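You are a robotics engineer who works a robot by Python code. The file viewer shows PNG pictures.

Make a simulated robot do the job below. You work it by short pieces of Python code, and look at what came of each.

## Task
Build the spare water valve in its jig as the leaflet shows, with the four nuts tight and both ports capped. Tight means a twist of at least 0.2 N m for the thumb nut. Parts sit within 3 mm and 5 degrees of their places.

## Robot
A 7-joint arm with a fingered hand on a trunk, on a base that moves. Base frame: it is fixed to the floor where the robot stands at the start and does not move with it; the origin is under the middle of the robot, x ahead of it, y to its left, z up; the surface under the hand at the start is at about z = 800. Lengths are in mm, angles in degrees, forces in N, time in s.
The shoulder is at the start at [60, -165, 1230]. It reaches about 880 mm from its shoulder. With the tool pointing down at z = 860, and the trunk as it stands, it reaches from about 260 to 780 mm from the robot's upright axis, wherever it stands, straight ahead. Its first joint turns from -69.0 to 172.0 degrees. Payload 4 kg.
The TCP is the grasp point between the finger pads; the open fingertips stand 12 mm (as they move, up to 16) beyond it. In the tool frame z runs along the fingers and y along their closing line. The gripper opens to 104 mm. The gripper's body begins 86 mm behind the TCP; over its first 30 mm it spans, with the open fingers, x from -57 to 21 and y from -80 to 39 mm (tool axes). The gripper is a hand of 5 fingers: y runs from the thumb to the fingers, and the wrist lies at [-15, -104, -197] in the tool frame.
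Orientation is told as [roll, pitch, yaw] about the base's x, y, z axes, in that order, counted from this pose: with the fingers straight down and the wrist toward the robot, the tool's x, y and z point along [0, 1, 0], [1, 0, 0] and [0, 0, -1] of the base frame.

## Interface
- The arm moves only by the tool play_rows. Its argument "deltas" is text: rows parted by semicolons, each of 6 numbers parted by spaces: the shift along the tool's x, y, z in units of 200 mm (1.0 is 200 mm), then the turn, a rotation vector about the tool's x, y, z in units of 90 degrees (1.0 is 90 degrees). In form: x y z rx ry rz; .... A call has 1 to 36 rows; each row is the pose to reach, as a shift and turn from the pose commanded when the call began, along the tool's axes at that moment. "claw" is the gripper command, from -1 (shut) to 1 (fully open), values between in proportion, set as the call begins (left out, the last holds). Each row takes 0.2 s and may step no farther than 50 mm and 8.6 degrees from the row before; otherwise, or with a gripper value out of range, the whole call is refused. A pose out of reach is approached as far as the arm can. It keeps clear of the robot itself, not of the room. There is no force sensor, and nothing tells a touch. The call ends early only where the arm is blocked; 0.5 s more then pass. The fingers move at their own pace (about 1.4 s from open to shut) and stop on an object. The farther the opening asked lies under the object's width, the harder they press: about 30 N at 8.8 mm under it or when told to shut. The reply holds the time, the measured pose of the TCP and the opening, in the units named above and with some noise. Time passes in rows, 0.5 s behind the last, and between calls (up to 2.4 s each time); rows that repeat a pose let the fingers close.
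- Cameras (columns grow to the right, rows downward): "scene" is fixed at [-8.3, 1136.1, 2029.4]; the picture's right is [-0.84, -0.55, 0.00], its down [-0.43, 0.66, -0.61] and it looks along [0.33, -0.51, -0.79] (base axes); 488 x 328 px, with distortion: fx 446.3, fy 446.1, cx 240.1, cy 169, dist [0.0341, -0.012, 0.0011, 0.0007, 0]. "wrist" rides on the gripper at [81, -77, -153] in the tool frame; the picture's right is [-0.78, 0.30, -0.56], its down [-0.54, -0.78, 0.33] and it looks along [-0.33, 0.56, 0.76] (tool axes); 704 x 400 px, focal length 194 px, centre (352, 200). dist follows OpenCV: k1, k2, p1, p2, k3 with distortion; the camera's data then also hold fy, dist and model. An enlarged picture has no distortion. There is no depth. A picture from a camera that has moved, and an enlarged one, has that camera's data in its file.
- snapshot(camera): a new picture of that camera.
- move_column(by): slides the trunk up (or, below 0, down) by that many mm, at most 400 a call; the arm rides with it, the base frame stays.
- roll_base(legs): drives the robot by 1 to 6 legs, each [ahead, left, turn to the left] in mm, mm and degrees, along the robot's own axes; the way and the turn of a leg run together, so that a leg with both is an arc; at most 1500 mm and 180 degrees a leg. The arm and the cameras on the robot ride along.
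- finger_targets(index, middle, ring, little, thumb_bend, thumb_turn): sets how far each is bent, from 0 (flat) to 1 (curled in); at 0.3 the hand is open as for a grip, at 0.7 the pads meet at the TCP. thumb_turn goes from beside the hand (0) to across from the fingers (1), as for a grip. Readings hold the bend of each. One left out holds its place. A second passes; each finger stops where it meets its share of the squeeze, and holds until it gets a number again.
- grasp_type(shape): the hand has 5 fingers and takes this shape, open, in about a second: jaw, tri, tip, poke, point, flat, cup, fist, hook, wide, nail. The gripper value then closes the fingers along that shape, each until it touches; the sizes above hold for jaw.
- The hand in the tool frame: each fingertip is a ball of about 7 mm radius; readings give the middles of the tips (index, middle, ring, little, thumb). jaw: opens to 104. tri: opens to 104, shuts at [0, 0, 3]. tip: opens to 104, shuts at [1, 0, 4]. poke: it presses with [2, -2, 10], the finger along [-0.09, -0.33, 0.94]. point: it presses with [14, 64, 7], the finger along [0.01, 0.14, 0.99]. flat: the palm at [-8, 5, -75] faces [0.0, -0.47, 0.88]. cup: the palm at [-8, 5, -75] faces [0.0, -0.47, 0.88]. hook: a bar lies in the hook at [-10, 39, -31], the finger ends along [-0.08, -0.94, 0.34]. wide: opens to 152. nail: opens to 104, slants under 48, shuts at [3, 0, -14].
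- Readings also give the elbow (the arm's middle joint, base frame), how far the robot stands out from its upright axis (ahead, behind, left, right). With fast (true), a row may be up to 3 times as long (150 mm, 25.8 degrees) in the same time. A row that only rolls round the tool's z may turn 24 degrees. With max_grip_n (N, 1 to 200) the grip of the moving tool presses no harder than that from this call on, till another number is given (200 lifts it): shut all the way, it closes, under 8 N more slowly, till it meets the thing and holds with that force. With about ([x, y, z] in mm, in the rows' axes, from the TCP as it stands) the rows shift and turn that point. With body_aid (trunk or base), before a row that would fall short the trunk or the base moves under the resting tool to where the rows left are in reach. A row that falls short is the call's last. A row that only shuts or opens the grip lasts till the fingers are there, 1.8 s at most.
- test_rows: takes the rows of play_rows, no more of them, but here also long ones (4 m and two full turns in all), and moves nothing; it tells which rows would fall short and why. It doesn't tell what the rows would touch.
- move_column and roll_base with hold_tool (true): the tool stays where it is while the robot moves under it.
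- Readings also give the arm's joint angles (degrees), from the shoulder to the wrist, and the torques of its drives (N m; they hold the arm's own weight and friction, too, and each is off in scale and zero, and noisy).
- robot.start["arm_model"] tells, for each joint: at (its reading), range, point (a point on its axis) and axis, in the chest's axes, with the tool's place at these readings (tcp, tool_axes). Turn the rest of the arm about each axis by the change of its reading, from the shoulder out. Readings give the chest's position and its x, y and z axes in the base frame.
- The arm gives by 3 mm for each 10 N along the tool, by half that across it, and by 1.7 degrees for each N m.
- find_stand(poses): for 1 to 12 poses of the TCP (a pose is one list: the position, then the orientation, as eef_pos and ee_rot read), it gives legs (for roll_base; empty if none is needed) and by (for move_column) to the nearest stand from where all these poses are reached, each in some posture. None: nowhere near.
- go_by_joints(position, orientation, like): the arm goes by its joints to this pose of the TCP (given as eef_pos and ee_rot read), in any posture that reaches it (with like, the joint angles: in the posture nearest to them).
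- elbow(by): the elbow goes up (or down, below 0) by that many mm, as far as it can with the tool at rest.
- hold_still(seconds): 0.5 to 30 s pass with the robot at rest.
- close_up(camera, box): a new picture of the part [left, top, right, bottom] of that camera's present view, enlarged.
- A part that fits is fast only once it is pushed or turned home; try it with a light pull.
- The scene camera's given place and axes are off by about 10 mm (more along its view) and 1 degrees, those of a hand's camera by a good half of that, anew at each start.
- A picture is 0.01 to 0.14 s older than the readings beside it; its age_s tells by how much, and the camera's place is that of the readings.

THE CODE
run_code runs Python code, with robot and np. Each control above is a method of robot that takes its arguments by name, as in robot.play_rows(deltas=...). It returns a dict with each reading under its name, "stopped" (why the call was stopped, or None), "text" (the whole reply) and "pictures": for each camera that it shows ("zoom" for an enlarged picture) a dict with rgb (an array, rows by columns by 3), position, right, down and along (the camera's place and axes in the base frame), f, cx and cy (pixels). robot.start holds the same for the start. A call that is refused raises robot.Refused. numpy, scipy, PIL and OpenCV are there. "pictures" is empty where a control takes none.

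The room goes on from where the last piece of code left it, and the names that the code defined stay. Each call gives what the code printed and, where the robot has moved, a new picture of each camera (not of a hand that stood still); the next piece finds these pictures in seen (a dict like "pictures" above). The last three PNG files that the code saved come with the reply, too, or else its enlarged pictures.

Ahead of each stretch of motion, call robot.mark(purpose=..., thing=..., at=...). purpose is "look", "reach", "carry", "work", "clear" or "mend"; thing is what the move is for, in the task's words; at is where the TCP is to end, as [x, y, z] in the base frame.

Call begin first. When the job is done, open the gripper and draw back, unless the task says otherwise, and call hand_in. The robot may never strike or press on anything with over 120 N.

Request:
begin()

```text
The code runs in /workdir/runs/start0.
time_s: 0.0
eef_pos: [436.0, 118.5, 1166.2]
ee_rot: [0.2, 0.1, 0.0]
gripper_width: 103.8
shape: jaw
bend: [0.3, 0.3, 0.3, 0.3, 0.3, 0.97]
fingertips: [[6.3, 57.9, 2.3], [-11.0, 59.3, 4.2], [-27.8, 58.7, -0.2], [-42.7, 56.8, -18.6], [0.8, -58.7, 2.3]]
joint angles: [95.9, 8.1, -70.9, 111.8, 64.5, -112.7, 93.2]
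joint torques: [17.5, -0.03, 5.12, -1.47, -0.53, 0.19, 0.02]
elbow: [398.2, -193.2, 1274.8]
trunk travel left (down, up): [-725.0, 185.0]
robot x, y, heading: [-0.7, -0.5, -0.1]
stands out: [512.0, 240.0, 240.0, 264.0]
chest position: [3.9, -1.0, 1230.4]
chest axes: [[1.0, 0.0, -0.0026], [0.0, 1.0, 0.0008], [0.0026, -0.0008, 1.0]]
at 0 s; pictures: scene, wrist
```

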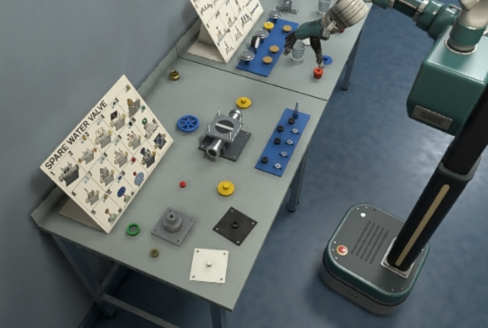

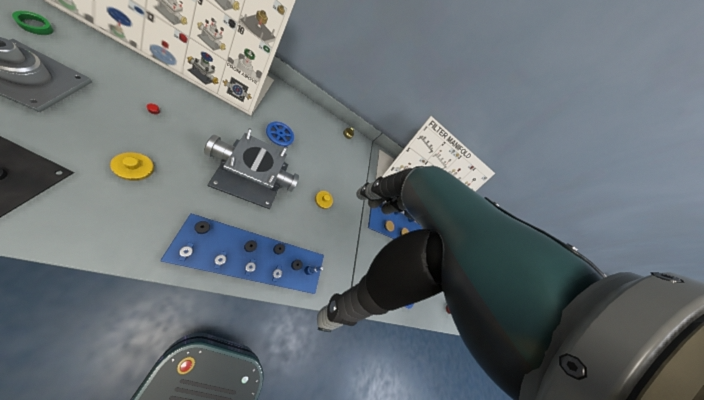

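```python
from PIL import Image
print(robot.start.keys())
print(robot.start['arm_model'])
print({k:(v if k!='rgb' else v.shape) for k,v in robot.start['pictures']['scene'].items()})
print({k:(v if k!='rgb' else v.shape) for k,v in robot.start['pictures']['wrist'].items()})
def cu(cam,box,name):
    r=robot.close_up(camera=cam,box=box)
    p=r['pictures']['zoom']
    Image.fromarray(p['rgb']).save(name)
    print(r['text'], {k:(v if k!='rgb' else v.shape) for k,v in p.items()})
    return p
a=cu('scene',[35,70,180,240],'a.png')
b=cu('scene',[160,85,320,200],'b.png')
c=cu('scene',[110,170,270,290],'c.png')
```

```text
dict_keys(['stopped', 'text', 'time_s', 'eef_pos', 'ee_rot', 'gripper_width', 'shape', 'bend', 'fingertips', 'joint angles', 'joint torques', 'elbow', 'trunk travel left (down, up)', 'robot x, y, heading', 'stands out', 'chest position', 'chest axes', 'pictures', 'arm_model'])
{'at': [95.94, 8.09, -70.92, 111.78, 64.49, -112.67, 93.21], 'range': [[-66.0, 170.0], [-23.0, 147.0], [-147.0, 147.0], [2.0, 144.0], [-164.0, 164.0], [-115.0, 115.0], [-172.0, 172.0]], 'point': [[56.7, -94.0, 0.1], [56.7, -164.0, 0.2], [157.2, -178.3, 10.9], [393.4, -193.1, 42.7], [384.3, -94.4, 75.4], [324.5, 106.1, 135.3], [357.8, 106.1, 91.5]], 'axis': [[0.0, -1.0, 0.0008], [0.1061, -0.0008, -0.9944], [0.9845, -0.1406, 0.1052], [-0.146, -0.3229, 0.9351], [-0.2747, 0.9213, 0.2752], [0.7948, 0.0565, 0.6042], [0.6052, 0.0, -0.7961]], 'slides': [False, False, False, False, False, False, False], 'tcp': [429.8, 121.1, -61.5], 'tool_axes': [[-0.0003, 1.0, -0.0003], [1.0, 0.0003, 0.0042], [0.0042, -0.0003, -1.0]]}
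{'position': array([  -8.3, 1136.1, 2029.4]), 'right': array([-0.8368, -0.5474,  0.    ]), 'down': array([-0.4342,  0.6637, -0.6091]), 'along': array([ 0.3335, -0.5097, -0.7931]), 'f': 446.3, 'cx': 240.1, 'cy': 169.0, 'fy': 446.1, 'dist': array([ 0.0341, -0.012 ,  0.0011,  0.0007,  0.    ]), 'model': 'radial', 'age_s': 0.102, 'rgb': (328, 488, 3)}
{'position': array([ 360.6,  200.2, 1320.4]), 'right': array([ 0.2982, -0.7761,  0.5557]), 'down': array([-0.7754, -0.5365, -0.333 ]), 'along': array([ 0.5565, -0.3316, -0.7618]), 'f': 194.3, 'cx': 352.0, 'cy': 200.0, 'age_s': 0.026, 'rgb': (400, 704, 3)}
1.93 times; it has an f, cx and cy of its own {'position': array([  -8.3, 1136.1, 2029.4]), 'right': array([-0.8368, -0.5474,  0.    ]), 'down': array([-0.4342,  0.6637, -0.6091]), 'along': array([ 0.3335, -0.5097, -0.7931]), 'f': 860.9, 'cx': 485.5, 'cy': 190.6, 'age_s': 0.102, 'rgb': (327, 488, 3)}
2.85 times; it has an f, cx and cy of its own {'position': array([  -8.3, 1136.1, 2029.4]), 'right': array([-0.8368, -0.5474,  0.    ]), 'down': array([-0.4342,  0.6637, -0.6091]), 'along': array([ 0.3335, -0.5097, -0.7931]), 'f': 1271.5, 'cx': 244.4, 'cy': 239.2, 'age_s': 0.102, 'rgb': (327, 488, 3)}
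2.74 times; it has an f, cx and cy of its own {'position': array([  -8.3, 1136.1, 2029.4]), 'right': array([-0.8368, -0.5474,  0.    ]), 'down': array([-0.4342,  0.6637, -0.6091]), 'along': array([ 0.3335, -0.5097, -0.7931]), 'f': 1221.4, 'cx': 380.6, 'cy': -2.8, 'age_s': 0.102, 'rgb': (327, 488, 3)}
at 0 s; pictures: a.png, b.png, c.png
```

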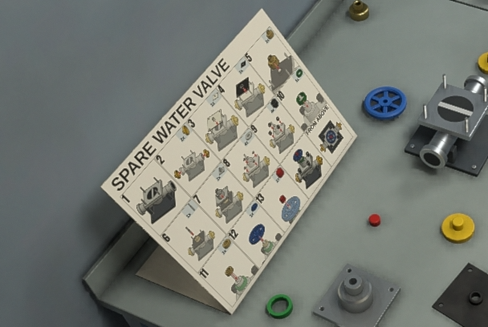

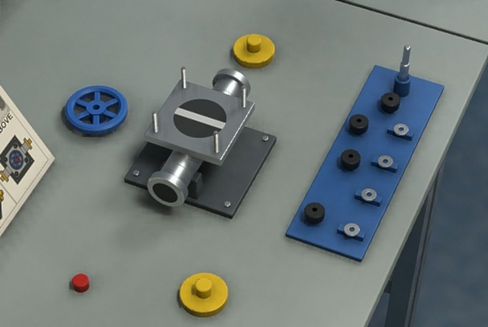

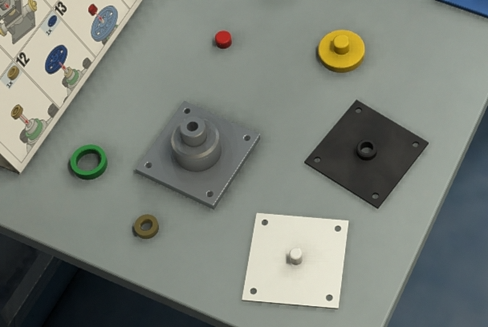

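```python
import cv2
def cu(cam,box,name=None,scale=None):
    r=robot.close_up(camera=cam,box=[float(x) for x in box])
    p=r['pictures']['zoom']
    if name:
        im=Image.fromarray(p['rgb'])
        if scale: im=im.resize((int(im.width*scale),int(im.height*scale)),Image.LANCZOS)
        im.save(name)
    return p
def proj(p,P):
    P=np.atleast_2d(np.array(P,float))-p['position']
    x=P@p['right'];y=P@p['down'];z=P@p['along']
    x=x/z;y=y/z
    if 'dist' in p and p['dist'] is not None:
        k1,k2,p1,p2,k3=p['dist'];r2=x*x+y*y
        d=1+k1*r2+k2*r2**2+k3*r2**3
        x,y=x*d+2*p1*x*y+p2*(r2+2*x*x),y*d+p1*(r2+2*y*y)+2*p2*x*y
    return np.stack([p['cx']+p['f']*x,p['cy']+p.get('fy',p['f'])*y],1)
def ray(p,u,v):
    x=(u-p['cx'])/p['f'];y=(v-p['cy'])/p.get('fy',p['f'])
    if 'dist' in p and p['dist'] is not None:
        K=np.array([[p['f'],0,p['cx']],[0,p.get('fy',p['f']),p['cy']],[0,0,1]])
        x,y=cv2.undistortPoints(np.array([[[u,v]]],float),K,np.array(p['dist']))[0,0]
    d=p['right']*x+p['down']*y+p['along']
    return d/np.linalg.norm(d)
def hit(p,u,v,z):
    d=ray(p,u,v);t=(z-p['position'][2])/d[2]
    return p['position']+t*d
def tri(obs):
    A=np.zeros((3,3));b=np.zeros(3)
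    for p,u,v in obs:
        d=ray(p,u,v);M=np.eye(3)-np.outer(d,d);A+=M;b+=M@p['position']
    X=np.linalg.solve(A,b)
    return X,[ (proj(p,X)[0]-[u,v]).round(1) for p,u,v in obs]
S0=robot.start['pictures']['scene'];W0=robot.start['pictures']['wrist']
def mosaic(cam,full,box,zoom=6):
    # returns an undistorted virtual camera with zoom
    H,W=full['rgb'].shape[:2]
    w=W/zoom;h=H/zoom
    x0,y0,x1,y1=box
    f=full['f']*zoom
    out=np.zeros((int((y1-y0)*zoom),int((x1-x0)*zoom),3),np.float32);wt=np.zeros(out.shape[:2],np.float32)
    cx=(full['cx']-x0)*zoom;cy=(full['cy']-y0)*zoom
    nx=int(np.ceil((x1-x0-w)/(w*0.85)))+1;ny=int(np.ceil((y1-y0-h)/(h*0.85)))+1
    xs=np.linspace(x0,x1-w,nx) if nx>1 else [x0+(x1-x0-w)/2]
    ys=np.linspace(y0,y1-h,ny) if ny>1 else [y0+(y1-y0-h)/2]
    ps=[]
    for x in xs:
        for y in ys:
            x=min(max(x,0),W-w);y=min(max(y,0),H-h)
            p=cu(cam,[x,y,x+w,y+h])
            s=f/p['f']
            M=np.array([[s,0,cx-s*p['cx']+ (s-1)*0.5],[0,s,cy-s*p['cy']+(s-1)*0.5]])
            im=cv2.warpAffine(p['rgb'].astype(np.float32),M,(out.shape[1],out.shape[0]),flags=cv2.INTER_CUBIC,borderMode=cv2.BORDER_REPLICATE)
            m=np.zeros(p['rgb'].shape[:2],np.float32);m[2:-2,2:-2]=1
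            m=cv2.warpAffine(m,M,(out.shape[1],out.shape[0]))
            out+=im*m[...,None];wt+=m
            ps.append(p)
    out=(out/np.maximum(wt,1e-6)[...,None]).clip(0,255).astype(np.uint8)
    q={k:np.mean([p[k] for p in ps],0) for k in['position','right','down','along']}
    q.update(f=f,cx=cx,cy=cy,rgb=out)
    return q
L=mosaic('scene',S0,[35,70,180,240])
Image.fromarray(L['rgb']).save('a.png')
```

```text
at 0 s; pictures: a.png
```

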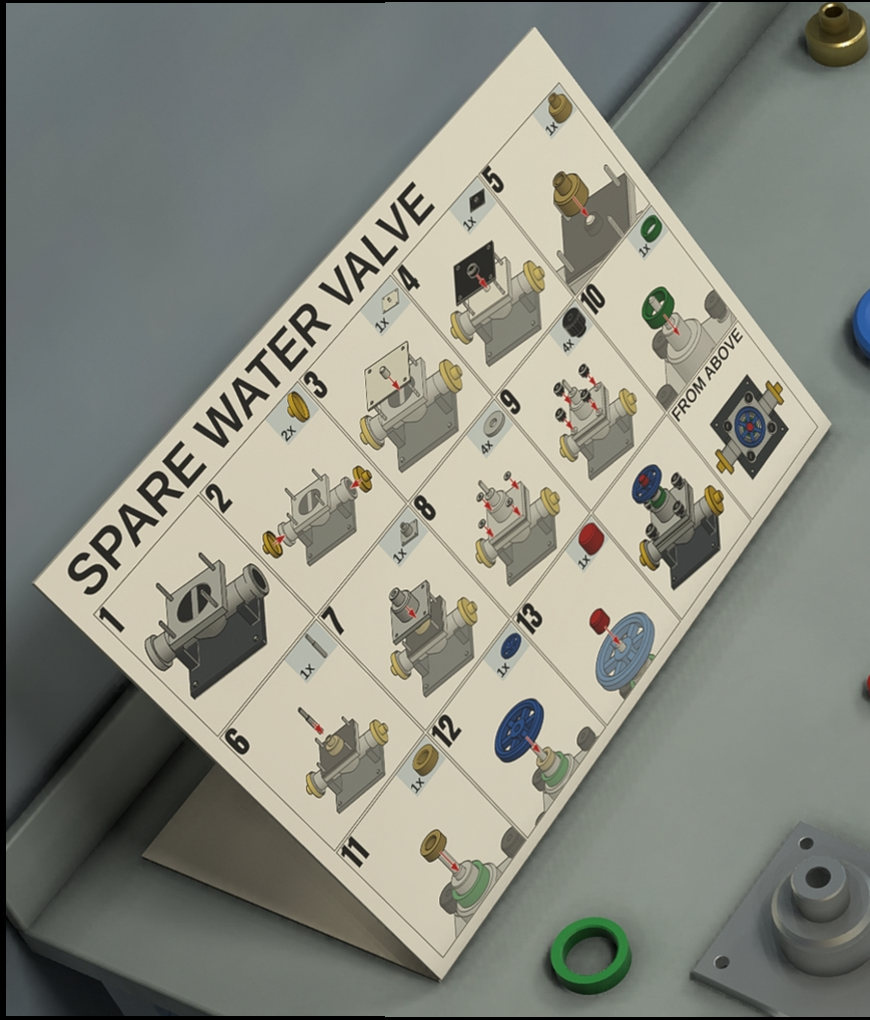

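```python
src=np.float32([[33,583],[534,27],[832,426],[441,981]]);dst=np.float32([[0,0],[2000,0],[2000,1400],[0,1400]])
R=cv2.warpPerspective(L['rgb'],cv2.getPerspectiveTransform(src,dst),(2000,1400),flags=cv2.INTER_CUBIC)
Image.fromarray(R[150:]).save('a.png')
M1=mosaic('scene',S0,[155,60,325,205]);Image.fromarray(M1['rgb']).save('b.png')
M2=mosaic('scene',S0,[115,170,270,290]);Image.fromarray(M2['rgb']).save('c.png')
```

```text
at 0 s; pictures: a.png, b.png, c.png
```

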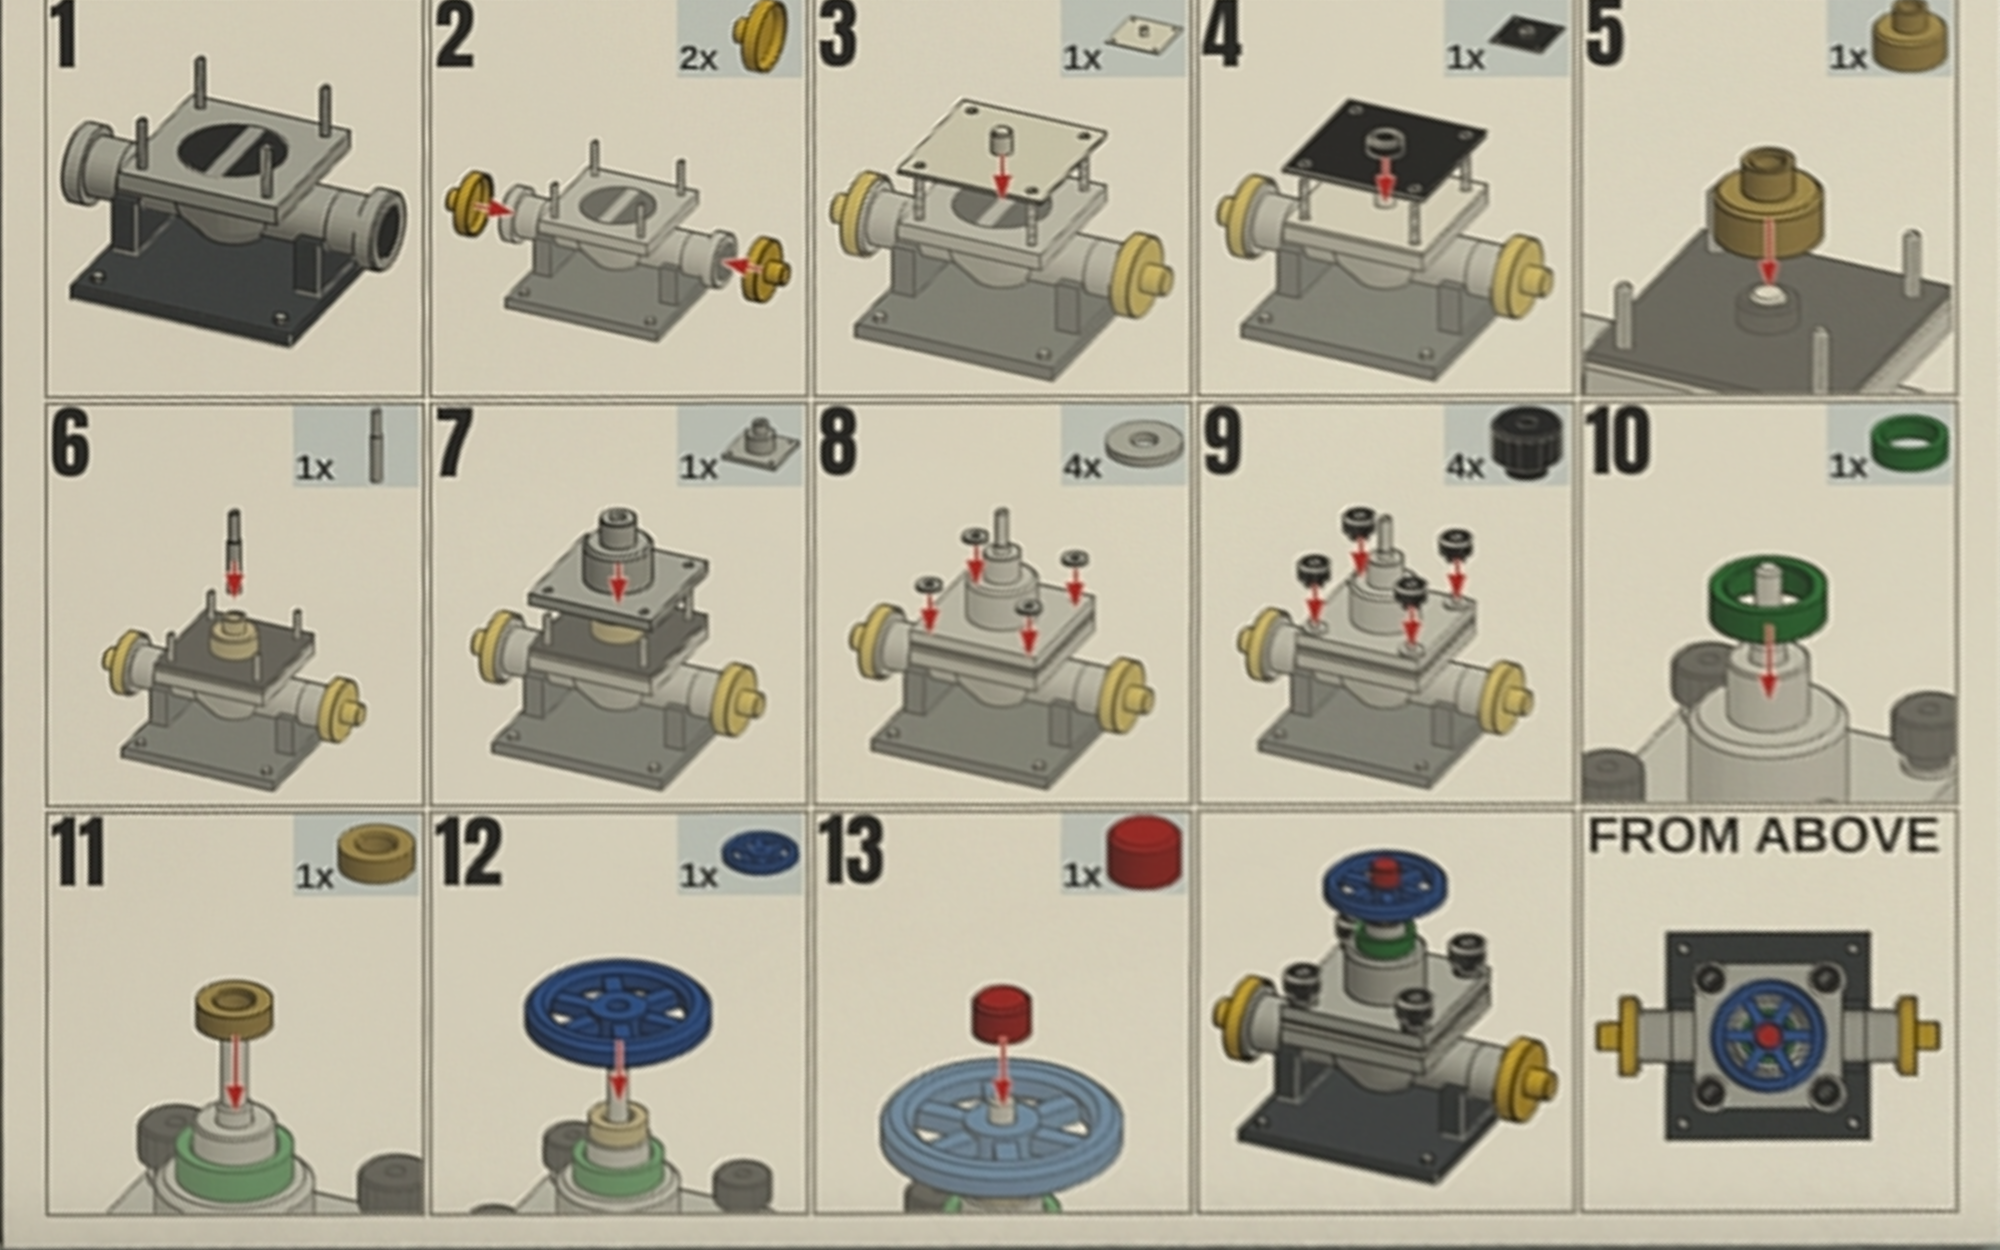

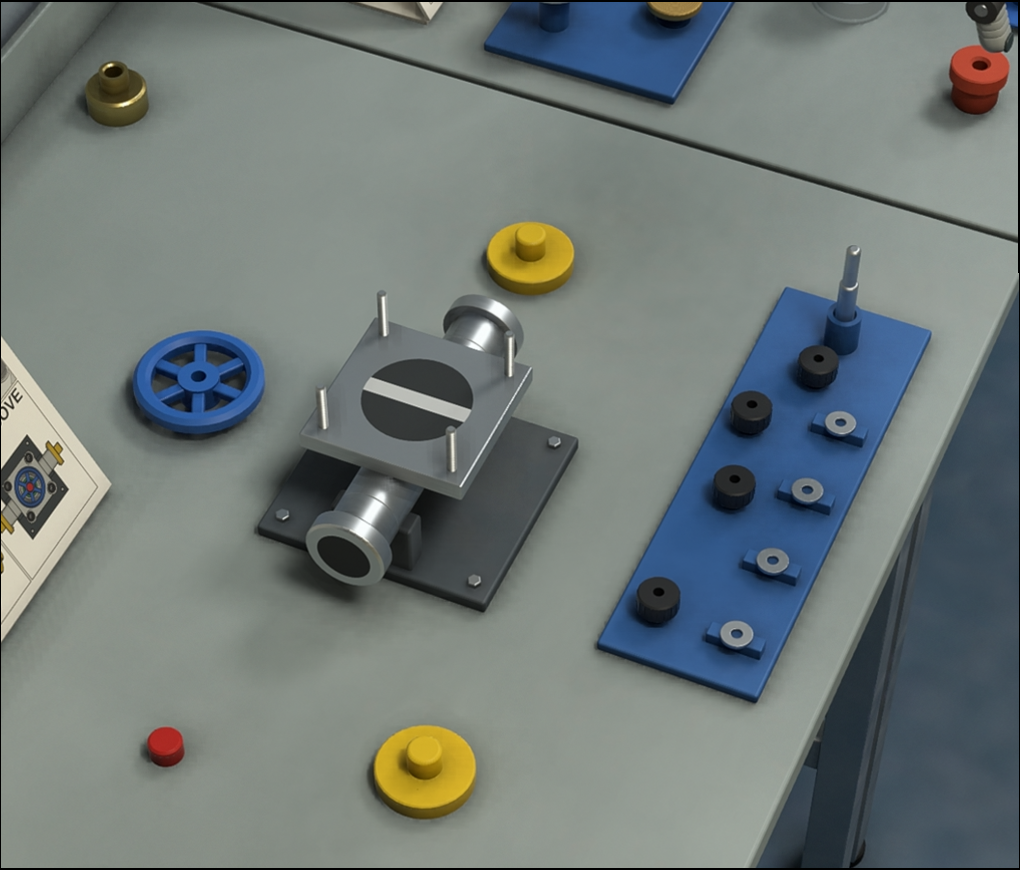

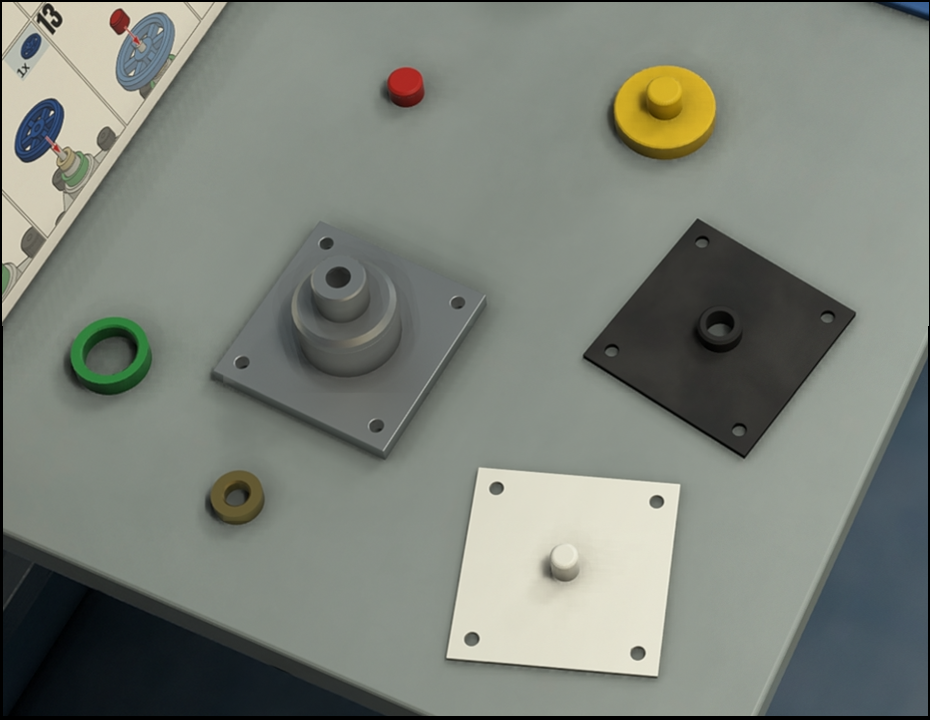

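```python
N1=mosaic('wrist',W0,[150,110,370,305]);Image.fromarray(N1['rgb']).save('b.png')
N2=mosaic('wrist',W0,[0,0,175,230],5);Image.fromarray(N2['rgb']).save('c.png')
```

```text
at 0 s; pictures: b.png, c.png
```

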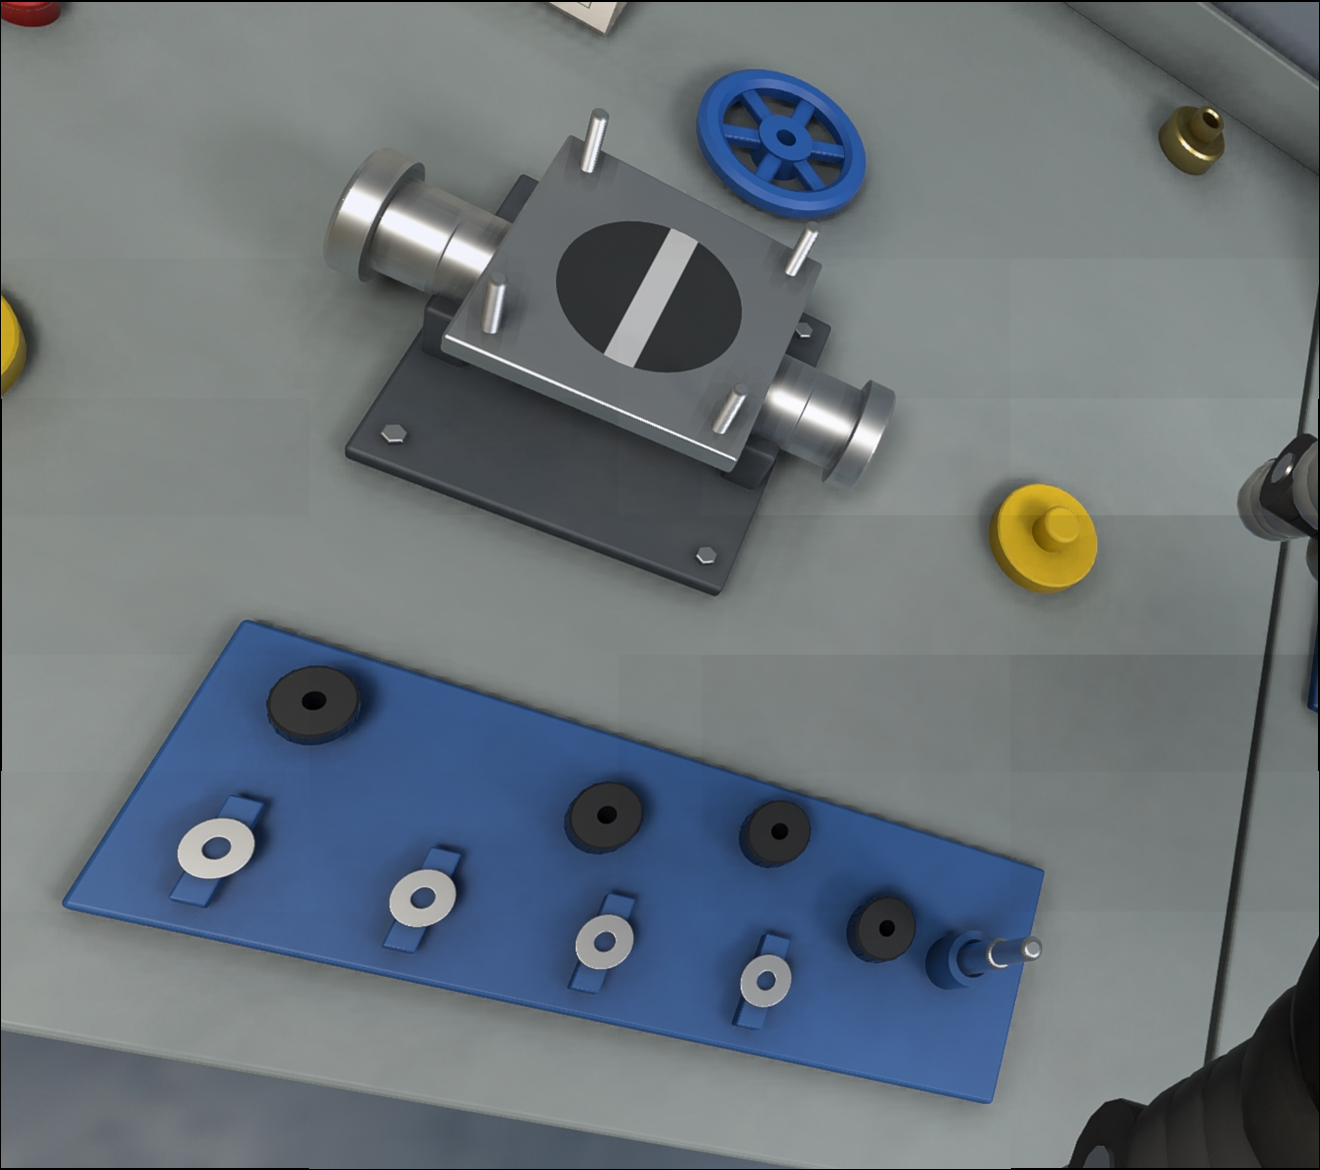

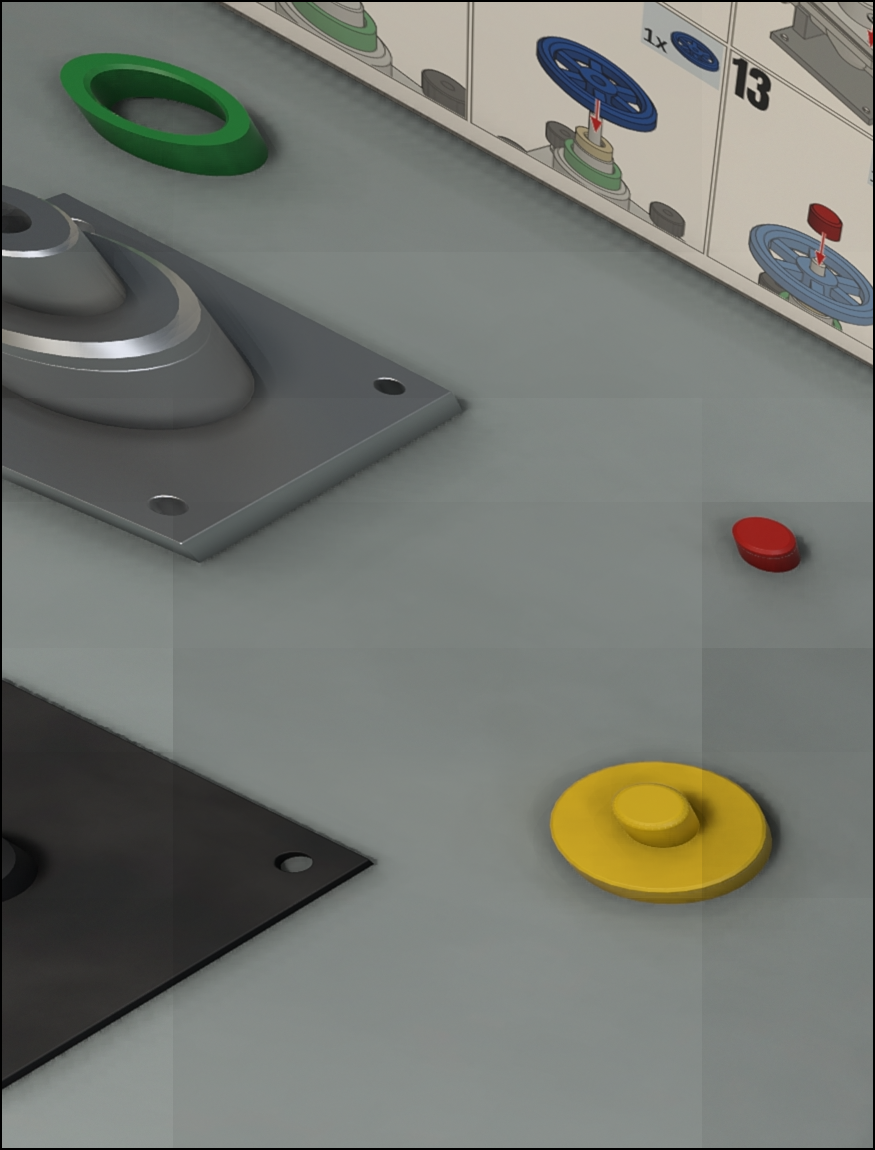

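```python
C={
'stFR':[(M1,382,293),(N1,812,229)],'stNR':[(M1,510,335),(N1,740,389)],'stNL':[(M1,451,430),(N1,498,279)],'stFL':[(M1,321,389),(N1,599,115)],
'w1':[(M1,840,422),(N1,766,981)],'w2':[(M1,807,489),(N1,605,942)],'w3':[(M1,772,560),(N1,423,898)],'w4':[(M1,737,634),(N1,216,848)],
'n1':[(M1,818,358),(N1,886,928)],'n2':[(M1,752,404),(N1,779,831)],'n3':[(M1,734,479),(N1,606,815)],'n4':[(M1,658,592),(N1,314,701)],
'stem':[(M1,853,249),(N1,1032,948)],'capR':[(M1,531,235),(N1,1062,523)],'wheel':[(M1,199,376),(N1,787,138)],'brass':[(M1,113,71),(N1,1211,118)],
'red':[(M1,166,740),(N2,764,535)],'capL':[(M1,424,750),(N2,651,805)],'bNL':[(M1,474,579),(N1,393,433)],'bNR':[(M1,555,441),(N1,706,554)],
'bon1':[(M2,326,243),(N2,389,386)],'bon2':[(M2,457,302),(N2,168,505)],'blk1':[(M2,702,241),(N2,293,862)],
'trNL':[(M1,755,698),(N1,65,903)],'trNR':[(M1,931,331),(N1,991,1101)],'trFR':[(M1,786,288),(N1,1043,872)],'trFL':[(M1,598,645),(N1,245,621)],
'leaf':[(M1,111,485),(N1,607,33)],
}
for k,o in C.items():
    X,e=tri(o);print(k,X.round(1),e)
print(N1['position'],W0['position'])
```

```text
stFR [670.7 236.9 914. ] [array([-1. , -1.1]), array([-1.4,  1.5])]
stNR [590.9 222.8 912.2] [array([-1.9, -1.8]), array([-2.4,  3.1])]
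stNL [576.4 304.5 913.8] [array([-1.1, -0.9]), array([-1.4,  1.7])]
stFL [656.4 318.7 914. ] [array([-1.6, -1.8]), array([-2.5,  2.6])]
w1 [431.5  90.6 810.3] [array([2.8, 0.6]), array([ 0.9, -5. ])]
w2 [420.6 151.9 813.2] [array([2.9, 0.7]), array([ 1.3, -5.4])]
w3 [410.1 212.6 814.7] [array([3.1, 0.9]), array([ 1.9, -6. ])]
w4 [399.1 272.9 816.5] [array([2.7, 0.8]), array([ 2.2, -5.5])]
n1 [467.1  57.1 817.2] [array([1.8, 0.6]), array([ 0.7, -3.2])]
n2 [481.4 116.  820.1] [array([1. , 0.4]), array([ 0.6, -1.9])]
n3 [458.4 176.4 822.1] [array([1.9, 0.8]), array([ 1.2, -3.6])]
n4 [450.1 277.6 825. ] [array([2.2, 1. ]), array([ 1.9, -4.2])]
stem [472.   15.8 874.8] [array([1.2, 0.4]), array([ 0.4, -2.4])]
capR [677.5  65.7 821.4] [array([-1.8, -2.1]), array([-2.1,  2.6])]
wheel [782.7 280.9 817.8] [array([-0.8, -1.1]), array([-1.2,  1.1])]
brass [993.4  97.2 833.5] [array([-0.7, -2.2]), array([-2. ,  1.3])]
red [629.7 511.5 814.6] [array([0.7, 0.7]), array([ 0.8, -1.1])]
capL [499.3 445.8 827.8] [array([1.3, 0.9]), array([ 1.5, -2.2])]
bNL [550.9 319.4 812.3] [array([1. , 0.7]), array([ 1. , -1.8])]
bNR [572.3 199.6 809.4] [array([-0.6, -0.3]), array([-0.4,  0.6])]
bon1 [599.6 619.4 813.3] [array([1.8, 1.5]), array([ 2.2, -2.6])]
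bon2 [518.5 610.3 813.4] [array([2.6, 1.8]), array([ 3.5, -3.9])]
blk1 [434.2 504.3 806.1] [array([3.2, 1.6]), array([ 3.9, -5.2])]
trNL [370.9 297.9 803.7] [array([4., 1.]), array([ 3.3, -8.2])]
trNR [427.6 -26.6 792.1] [array([2.8, 0.2]), array([-0. , -4.8])]
trFR [526.5  -9.9 790.7] [array([0.6, 0.3]), array([ 0.3, -1.1])]
trFL [467.6 314.6 802.9] [array([1.4, 0.7]), array([ 1.3, -2.7])]
leaf [780.5 373.5 805.1] [array([-0.7, -0.8]), array([-1. ,  0.9])]
[ 360.6  200.2 1320.4] [ 360.6  200.2 1320.4]
at 0 s; pictures: none, as the robot has not moved
```

```python
from scipy.spatial.transform import Rotation as Ro
np.set_printoptions(precision=2,suppress=True,linewidth=170)
r=robot.snapshot(camera='wrist');print(r.keys(),r['text'])
ps=[robot.snapshot(camera='wrist')['pictures']['wrist'] for i in range(5)]
for p in ps: print(p['position'],p['along']*1000,p['age_s'])
t=robot.test_rows(deltas='0 0 0.1 0 0 0');print(t)
print(robot.find_stand(poses=[[623,270,900,0,0,10]]))
```

```text
dict_keys(['stopped', 'text', 'taken', 'pictures']) taken
[ 360.6  200.2 1320.4] [ 556.5 -331.6 -761.8] 0.026
[ 360.6  200.2 1320.4] [ 556.5 -331.6 -761.8] 0.026
[ 360.6  200.2 1320.4] [ 556.5 -331.6 -761.8] 0.026
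[ 360.6  200.2 1320.4] [ 556.5 -331.6 -761.8] 0.026
[ 360.6  200.2 1320.4] [ 556.5 -331.6 -761.8] 0.026
{'stopped': None, 'text': 'every row is in reach\nfingertips at the last pose, as now bent (base frame): [[493.0, 126.0, 1144.0], [494.0, 109.0, 1143.0], [494.0, 92.0, 1147.0], [492.0, 77.0, 1166.0], [376.0, 120.0, 1145.0]]', 'every row is in reach': '', 'fingertips at the last pose, as now bent (base frame)': [[493.0, 126.0, 1144.0], [494.0, 109.0, 1143.0], [494.0, 92.0, 1147.0], [492.0, 77.0, 1166.0], [376.0, 120.0, 1145.0]], 'pictures': {}}
{'stopped': None, 'text': 'legs: [[75.0, 75.0, 0.0]]\nby: 0.0', 'legs': [[75.0, 75.0, 0.0]], 'by': 0.0, 'pictures': {}}
at 0 s; pictures: scene, wrist
```

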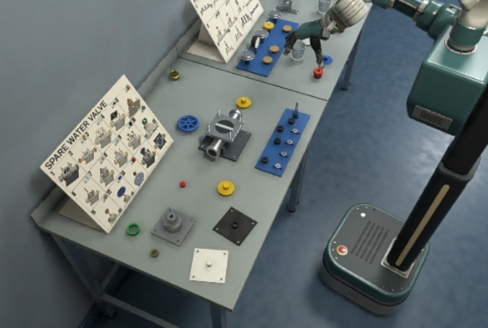

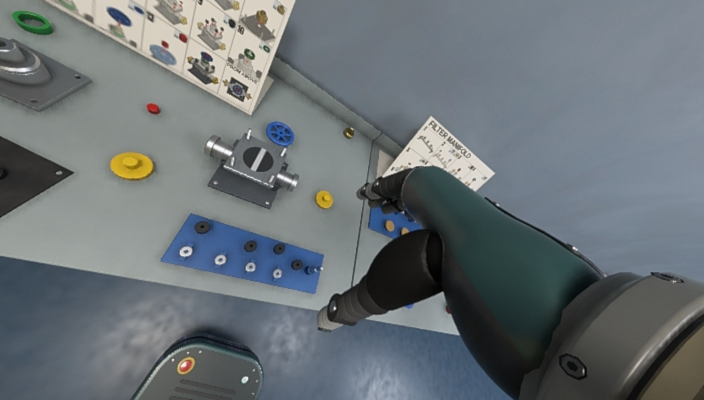

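```python
from scipy.optimize import least_squares
AM=robot.start['arm_model']
Q0=np.array(AM['at']);QR=np.array(AM['range']);JP=np.array(AM['point']);JA=np.array(AM['axis']);JA/=np.linalg.norm(JA,axis=1)[:,None]
R0=np.array([[0,1,0],[1,0,0],[0,0,-1.]]).T
def Rof(rpy): return Ro.from_euler('xyz',rpy,degrees=True).as_matrix()@R0
def rpyof(R): return Ro.from_matrix(R@R0.T).as_euler('xyz',degrees=True)
def orth(R):
    u,s,vt=np.linalg.svd(R);return u@vt
def rv(v): return Ro.from_rotvec(np.radians(v)).as_matrix()
def rvof(R): return np.degrees(Ro.from_matrix(R).as_rotvec())
def Rz(a): return rv([0,0,a])
TA=orth(np.array(AM['tool_axes']).T)
def fk(q,full=False):
    R=np.eye(3);t=np.zeros(3);pts=[];axs=[]
    for i in range(7):
        pts.append(R@JP[i]+t);axs.append(R@JA[i])
        Ri=rv(JA[i]*(q[i]-Q0[i]))
        t=R@(JP[i]-Ri@JP[i])+t;R=R@Ri
    p=R@np.array(AM['tcp'])+t
    if full: return p,R@TA,np.array(pts),np.array(axs)
    return p,R@TA
def ik(p,R,base,q0,it=60,margin=3,center=0.0):
    # base=(x,y,heading,zchest)
    Rb=Rz(base[2]);pc=Rb.T@(np.array(p)-np.array([base[0],base[1],base[3]]))-np.array([4,0,0]);Rc=Rb.T@R
    q=np.array(q0,float);lo=QR[:,0]+margin;hi=QR[:,1]-margin
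    for k in range(it):
        pp,RR,pts,axs=fk(q,True)
        e=np.r_[(pc-pp)/200,np.radians(rvof(Rc@RR.T))]
        J=np.vstack([np.cross(axs,pp-pts).T/200,axs.T])
        w=np.ones(7)
        for _ in range(3):
            Jw=J*w;Ji=Jw.T@np.linalg.inv(Jw@Jw.T+1e-3*np.eye(6))
            dq=np.degrees(Ji@e)*w
            if center:
                mid=QR.mean(1);h=(QR[:,1]-QR[:,0])/2;g=-((q-mid)/h)**7*center*(1 if k<it-10 else 0)
                dq=dq+w*((np.eye(7)-Ji@Jw)@g)
            bad=((q+dq<lo)&(q<=lo+1e-6))|((q+dq>hi)&(q>=hi-1e-6))
            if not bad.any():break
            w[bad]=0
        m=np.abs(dq).max()
        if m>15:dq*=15/m
        q=np.clip(q+dq,lo,hi)
        if not center and np.linalg.norm(e)<1e-3:break
    pp,RR=fk(q)
    return q,np.linalg.norm(pc-pp),np.linalg.norm(rvof(Rc@RR.T))
st=robot.start
Rt=Rof(st['ee_rot']);print(Rt.T@(W0['position']-st['eef_pos']),Rt.T@W0['right'],Rt.T@W0['down'],Rt.T@W0['along'])
H1=mosaic('scene',S0,[275,0,400,85]);Image.fromarray(H1['rgb']).save('a.png')
H2=mosaic('wrist',W0,[300,140,560,380],4);Image.fromarray(H2['rgb']).save('b.png')
tips=np.array(st['fingertips'])@Rt.T+st['eef_pos'];print(proj(H2,tips),proj(H1,tips))
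```

```text
[  82.24  -75.67 -153.78] [-0.77  0.3  -0.56] [-0.54 -0.77  0.33] [-0.33  0.56  0.76]
[[248.02 201.69]
 [290.35 233.41]
 [341.67 260.81]
 [423.48 273.74]
 [112.14 653.15]] [[ 51.34 306.09]
 [ 65.39 290.53]
 [ 83.17 266.91]
 [103.73 223.36]
 [260.45 380.99]]
at 0 s; pictures: a.png, b.png
```

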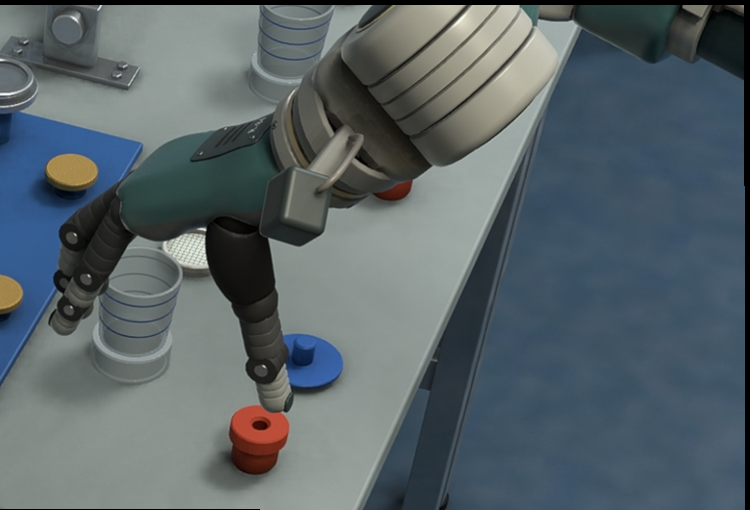

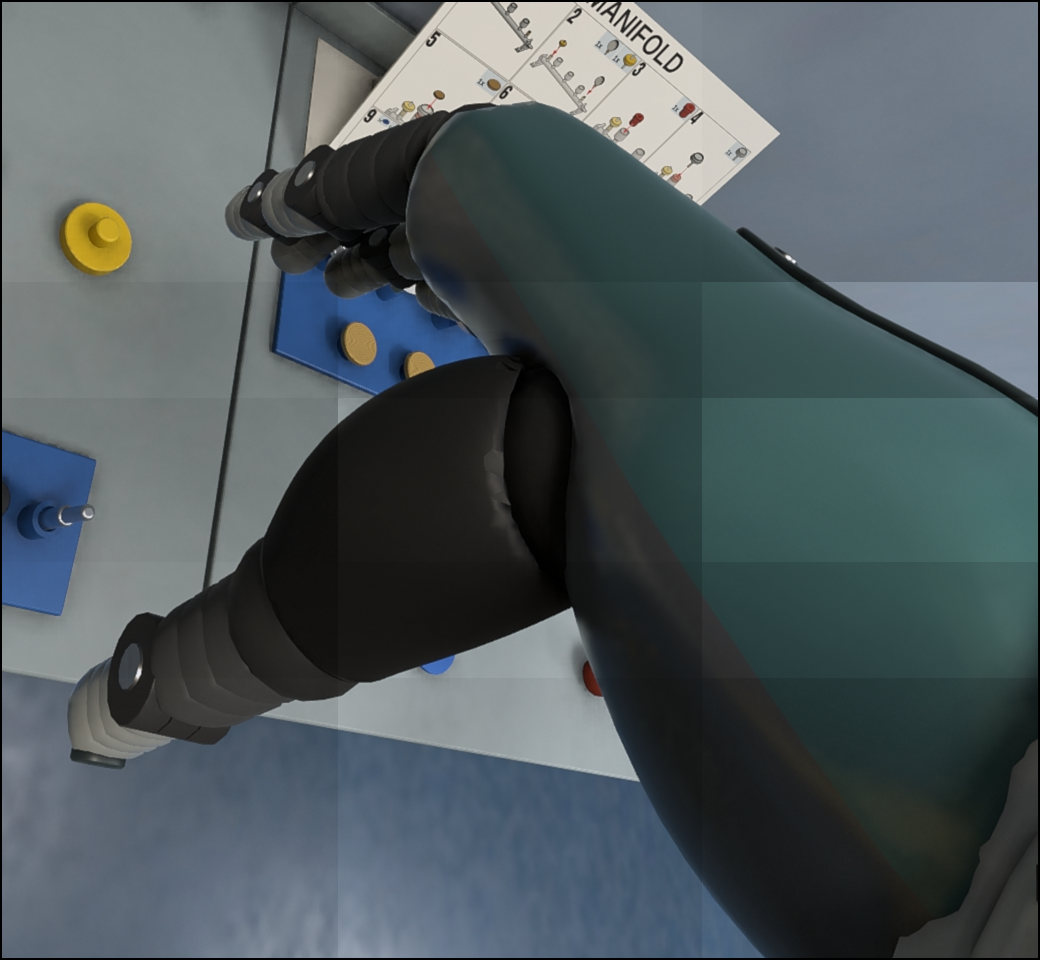

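```python
CAMP=np.array([81,-77,-153.])
CAMR=Rt.T@np.array([W0['right'],W0['down'],W0['along']]).T   # provisional, camera axes in tool frame
def camRt(p): return orth(np.array([p['right'],p['down'],p['along']]).T),np.array(p['position'],float)
def iswrist(p): return np.linalg.norm(p['position']-S0['position'])>5
cal={'w':np.zeros(6),'s':np.zeros(6)}
def corr(p,c=None):
    if p.get('corr'): return p
    R,t=camRt(p)
    if c is None: c=cal['w'] if iswrist(p) else cal['s']
    t=t+R@c[:3];R=R@rv(c[3:6])
    q=dict(p);q.update(position=t,right=R[:,0],down=R[:,1],along=R[:,2],corr=True);return q
def T3(obs): return tri([(corr(p),u,v) for p,u,v in obs])
def H(p,u,v,z): return hit(corr(p),u,v,z)
def P(p,X): return proj(corr(p),X)
LEVEL=[['stFR','stNR','stNL','stFL'],['w1','w2','w3','w4'],['n1','n2','n3','n4'],['capR','capL'],['bNL','bNR'],['trNL','trNR','trFR','trFL'],['bon1','bon2']]
TOOLOBS=[]  # (pic,u,v,toolpoint,sigma)
def BA(verbose=True):
    names=[k for k in C if len(C[k])>=2]
    X0=np.array([T3(C[k])[0] for k in names]);idx={k:i for i,k in enumerate(names)}
    pics={}
    for k in names:
        for p,u,v in C[k]: pics.setdefault(id(p),(p,[],[]));pics[id(p)][1].append(idx[k]);pics[id(p)][2].append((u,v))
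    def res(x):
        w,s=x[:6],x[6:12];X=x[12:].reshape(-1,3);r=[]
        for p,ii,uv in pics.values():
            q=corr(p,w if iswrist(p) else s);r.append(((proj(q,X[ii])-np.array(uv))/1.2).ravel())
        r.append(w/np.array([6,6,12,.6,.6,.6]));r.append(s/np.array([10,10,20,1,1,1]))
        for g in LEVEL:
            z=np.array([X[idx[k],2] for k in g if k in idx])
            if len(z)>1:r.append((z-z.mean())/0.3)
        for p,u,v,tp,sg in TOOLOBS:
            q=dict(p);q.update(position=CAMP,right=CAMR[:,0],down=CAMR[:,1],along=CAMR[:,2])
            r.append((proj(corr(q,w),tp)[0]-[u,v])/sg)
        return np.concatenate(r)
    o=least_squares(res,np.r_[cal['w'],cal['s'],X0.ravel()],loss='soft_l1',f_scale=2)
    cal['w'],cal['s']=o.x[:6],o.x[6:12]
    cov=np.linalg.inv(o.jac.T@o.jac);sd=np.sqrt(np.diag(cov))
    print('w',cal['w'],'+-',sd[:6]);print('s',cal['s'],'+-',sd[6:12]);print('rms',np.sqrt(np.mean(o.fun**2)))
    X=o.x[12:].reshape(-1,3)
    out={k:X[i] for k,i in idx.items()}
    if verbose:
        for k in names: print(k,out[k],[tuple((P(p,out[k])[0]-[u,v]).round(1).tolist()) for p,u,v in C[k]])
    return out
TOOLOBS=[(H2,252,213,np.array([6,59,3.]),5),(H2,110,712,np.array([0,-60,2.]),10),(H2,298,250,np.array([-11,59,4.]),6),(H2,348,275,np.array([-28,60,0.]),6)]
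X=BA()
```

```text
w [-1.01 -4.61  9.03  0.45  0.12  0.25] +- [1.34 1.42 3.03 0.31 0.31 0.37]
s [ 1.33 -6.41 -8.13 -0.03 -0.31 -0.3 ] +- [ 7.73  6.73 18.09  0.19  0.29  0.38]
rms 0.287056220432797
stFR [679.31 237.8  916.81] [(0.7, 1.5), (0.7, -0.6)]
stNR [599.17 223.79 916.81] [(-0.9, -0.6), (-0.3, 0.6)]
stNL [585.23 304.38 916.81] [(-0.4, -0.1), (-0.1, 0.3)]
stFL [665.34 318.73 916.75] [(-0.1, -1.0), (-0.4, 0.1)]
w1 [440.22  95.35 820.59] [(0.4, -0.0), (-0.0, -0.2)]
w2 [429.96 154.31 820.61] [(0.2, 0.4), (0.1, -0.1)]
w3 [419.67 213.57 820.59] [(0.4, 0.0), (-0.0, -0.2)]
w4 [409.2  272.78 820.59] [(-0.6, -0.3), (-0.1, 0.3)]
n1 [474.76  63.58 829.43] [(0.3, 0.1), (0.0, -0.2)]
n2 [489.59 120.03 829.44] [(-0.3, 0.1), (0.1, 0.2)]
n3 [467.21 178.48 829.43] [(0.4, 0.1), (0.0, -0.2)]
n4 [459.54 277.6  829.42] [(0.4, 0.0), (-0.0, -0.2)]
stem [477.82  26.13 890.87] [(0.4, 0.1), (0.0, -0.2)]
capR [684.75  70.19 828.89] [(-0.4, -0.2), (-0.1, 0.3)]
wheel [792.88 282.11 819.88] [(0.1, 0.1), (0.1, -0.1)]
brass [1006.77   98.58  833.97] [(0.1, 0.2), (0.2, -0.1)]
red [639.98 511.41 814.79] [(-0.1, -0.1), (-0.0, 0.1)]
capL [509.25 444.78 828.87] [(-0.4, -0.3), (-0.1, 0.3)]
bNL [560.11 319.51 815.53] [(0.5, 0.4), (0.2, -0.4)]
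bNR [580.76 201.46 815.52] [(-0.5, -0.4), (-0.2, 0.4)]
bon1 [610.03 619.47 812.39] [(0.3, 0.2), (0.1, -0.2)]
bon2 [528.67 609.7  812.39] [(0.3, 0.2), (0.1, -0.2)]
blk1 [444.24 502.96 806.01] [(0.1, 0.1), (0.0, -0.1)]
trNL [381.06 297.37 806.68] [(0.2, 0.3), (0.1, -0.1)]
trNR [435.92 -16.81 806.67] [(-0.6, 0.2), (0.2, 0.4)]
trFR [532.15   0.33 806.66] [(0.3, 0.0), (-0.0, -0.2)]
trFL [477.41 314.36 806.64] [(-0.6, -0.7), (-0.2, 0.4)]
leaf [791.16 374.43 806.37] [(-0.3, -0.4), (-0.3, 0.3)]
at 0 s; pictures: none, as the robot has not moved
```

```python
from scipy.ndimage import map_coordinates, gaussian_filter
def basis(n):
    n=np.array(n,float);n/=np.linalg.norm(n)
    a=np.cross(n,[0,0,1.]) if abs(n[2])<0.9 else np.cross([0,1.,0],n)
    a/=np.linalg.norm(a);return a,np.cross(n,a),n
def circ(c,n,r,N=72,a0=0,a1=360):
    a,b,_=basis(n);t=np.radians(np.linspace(a0,a1,N))
    return np.array(c)+r*(np.outer(np.cos(t),a)+np.outer(np.sin(t),b))
def show(p,curves=(),pts=(),name='a.png',box=None,scale=1,gamma=1,grid=0):
    im=p['rgb']
    if gamma!=1: im=(255*(im/255.)**gamma).astype(np.uint8)
    x0,y0=0,0
    if box is not None:
        x0,y0,x1,y1=[int(b) for b in box];x0=max(x0,0);y0=max(y0,0);im=im[y0:y1,x0:x1]
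    im=np.ascontiguousarray(cv2.resize(im,None,fx=scale,fy=scale,interpolation=cv2.INTER_CUBIC))
    f=lambda uv:((uv-[x0,y0]+0.5)*scale-0.5)
    for c in curves:
        uv=f(P(p,c))
        for u,v in uv: cv2.circle(im,(int(u*16),int(v*16)),12,(255,0,255),-1,cv2.LINE_AA,4)
    for c in pts:
        u,v=f(P(p,c))[0];cv2.drawMarker(im,(int(round(u)),int(round(v))),(255,0,0),cv2.MARKER_CROSS,9,1)
    if name: Image.fromarray(im).save(name)
    return im
UP=np.array([0,0,1.])
def jigframe(X):
    s=np.array([X[k] for k in['stFR','stNR','stNL','stFL']]);c=s.mean(0)
    n=(s[0]+s[3]-s[1]-s[2])/2;t=(s[2]+s[3]-s[0]-s[1])/2
    ang=np.degrees((np.arctan2(n[1],n[0])+np.arctan2(t[1],t[0])-np.pi/2)/2)
    print('jig',c,ang,np.linalg.norm(n),np.linalg.norm(t));return c,ang
JC,JANG=jigframe(X);nn=Rz(JANG)[:,0];tt=Rz(JANG)[:,1]
print('flange corner',T3([(M1,461,488),(N1,443,338)]),T3([(M1,532,374),(N1,735,462)]))
# port face centre from the scene: intersect the ray with the jig's mid-plane
q=corr(M1);d=ray(q,344,556);s=((JC-q['position'])@nn)/(d@nn);pl=q['position']+s*d;print('portL',pl,(pl-JC)@tt)
zt=803.5
for k,(p,u,v,z) in dict(green=(M2,110,353,zt+10),collar=(M2,237,493,zt+8),bonnet=(M2,338,277,zt+55),black=(M2,719,322,zt+9),white=(M2,565,555,zt+15),wh1=(M2,496,488,zt+2),wh2=(M2,657,501,zt+2),wh3=(M2,638,653,zt+2),wh4=(M2,471,638,zt+2),bl1=(M2,702,241,zt+2),bl2=(M2,827,317,zt+2),bl3=(M2,739,430,zt+2),bl4=(M2,611,350,zt+2),bo3=(M2,376,426,zt+8),bo4=(M2,242,362,zt+8),e1=(M2,760,712,zt),e2=(M2,928,345,zt),e3=(M2,2,530,zt)).items(): print(k,H(p,u,v,z))
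hl=(pl-JC)@tt;pz=pl[2];c0=np.r_[JC[:2],pz]
cs=[circ(c0+s*h*tt,tt,22) for s in(1,-1) for h in (hl,hl-10)]
cr=X['capR'];cs+=[circ(cr,UP,8,30),circ(cr-[0,0,14],UP,25),circ(cr-[0,0,25],UP,25)]
show(M1,cs,name='a.png',box=[260,200,620,620],scale=2.5);show(N1,cs,name='b.png',box=[300,100,1120,620],scale=1.8)
```

```text
jig [632.26 271.18 916.79] 9.919787017657585 81.36649982151648 81.957545590341
flange corner (array([573.04, 312.67, 882.51]), [array([0.1, 0.1]), array([ 0.2, -0.2])]) (array([591.86, 211.77, 878.23]), [array([-1.4, -1.2]), array([-1.6,  2.4])])
portL [614.64 371.94 853.54] 102.29791131111864
green [660.95 735.25 813.5 ]
collar [553.86 759.94 811.5 ]
bonnet [568.76 651.44 858.5 ]
black [406.12 542.95 812.5 ]
white [393.24 698.22 818.5 ]
wh1 [448.59 683.02 805.5 ]
wh2 [376.15 643.67 805.5 ]
wh3 [337.18 715.92 805.5 ]
wh4 [409.91 754.86 805.5 ]
bl1 [444.51 502.7  805.5 ]
bl2 [362.36 505.27 805.5 ]
bl3 [363.93 587.11 805.5 ]
bl4 [446.41 585.15 805.5 ]
bo3 [519.   691.17 811.5 ]
bo4 [600.86 700.44 811.5 ]
e1 [271.34 707.38 803.5 ]
e2 [309.27 489.1  803.5 ]
e3 [642.94 838.92 803.5 ]
at 0 s; pictures: a.png, b.png
```

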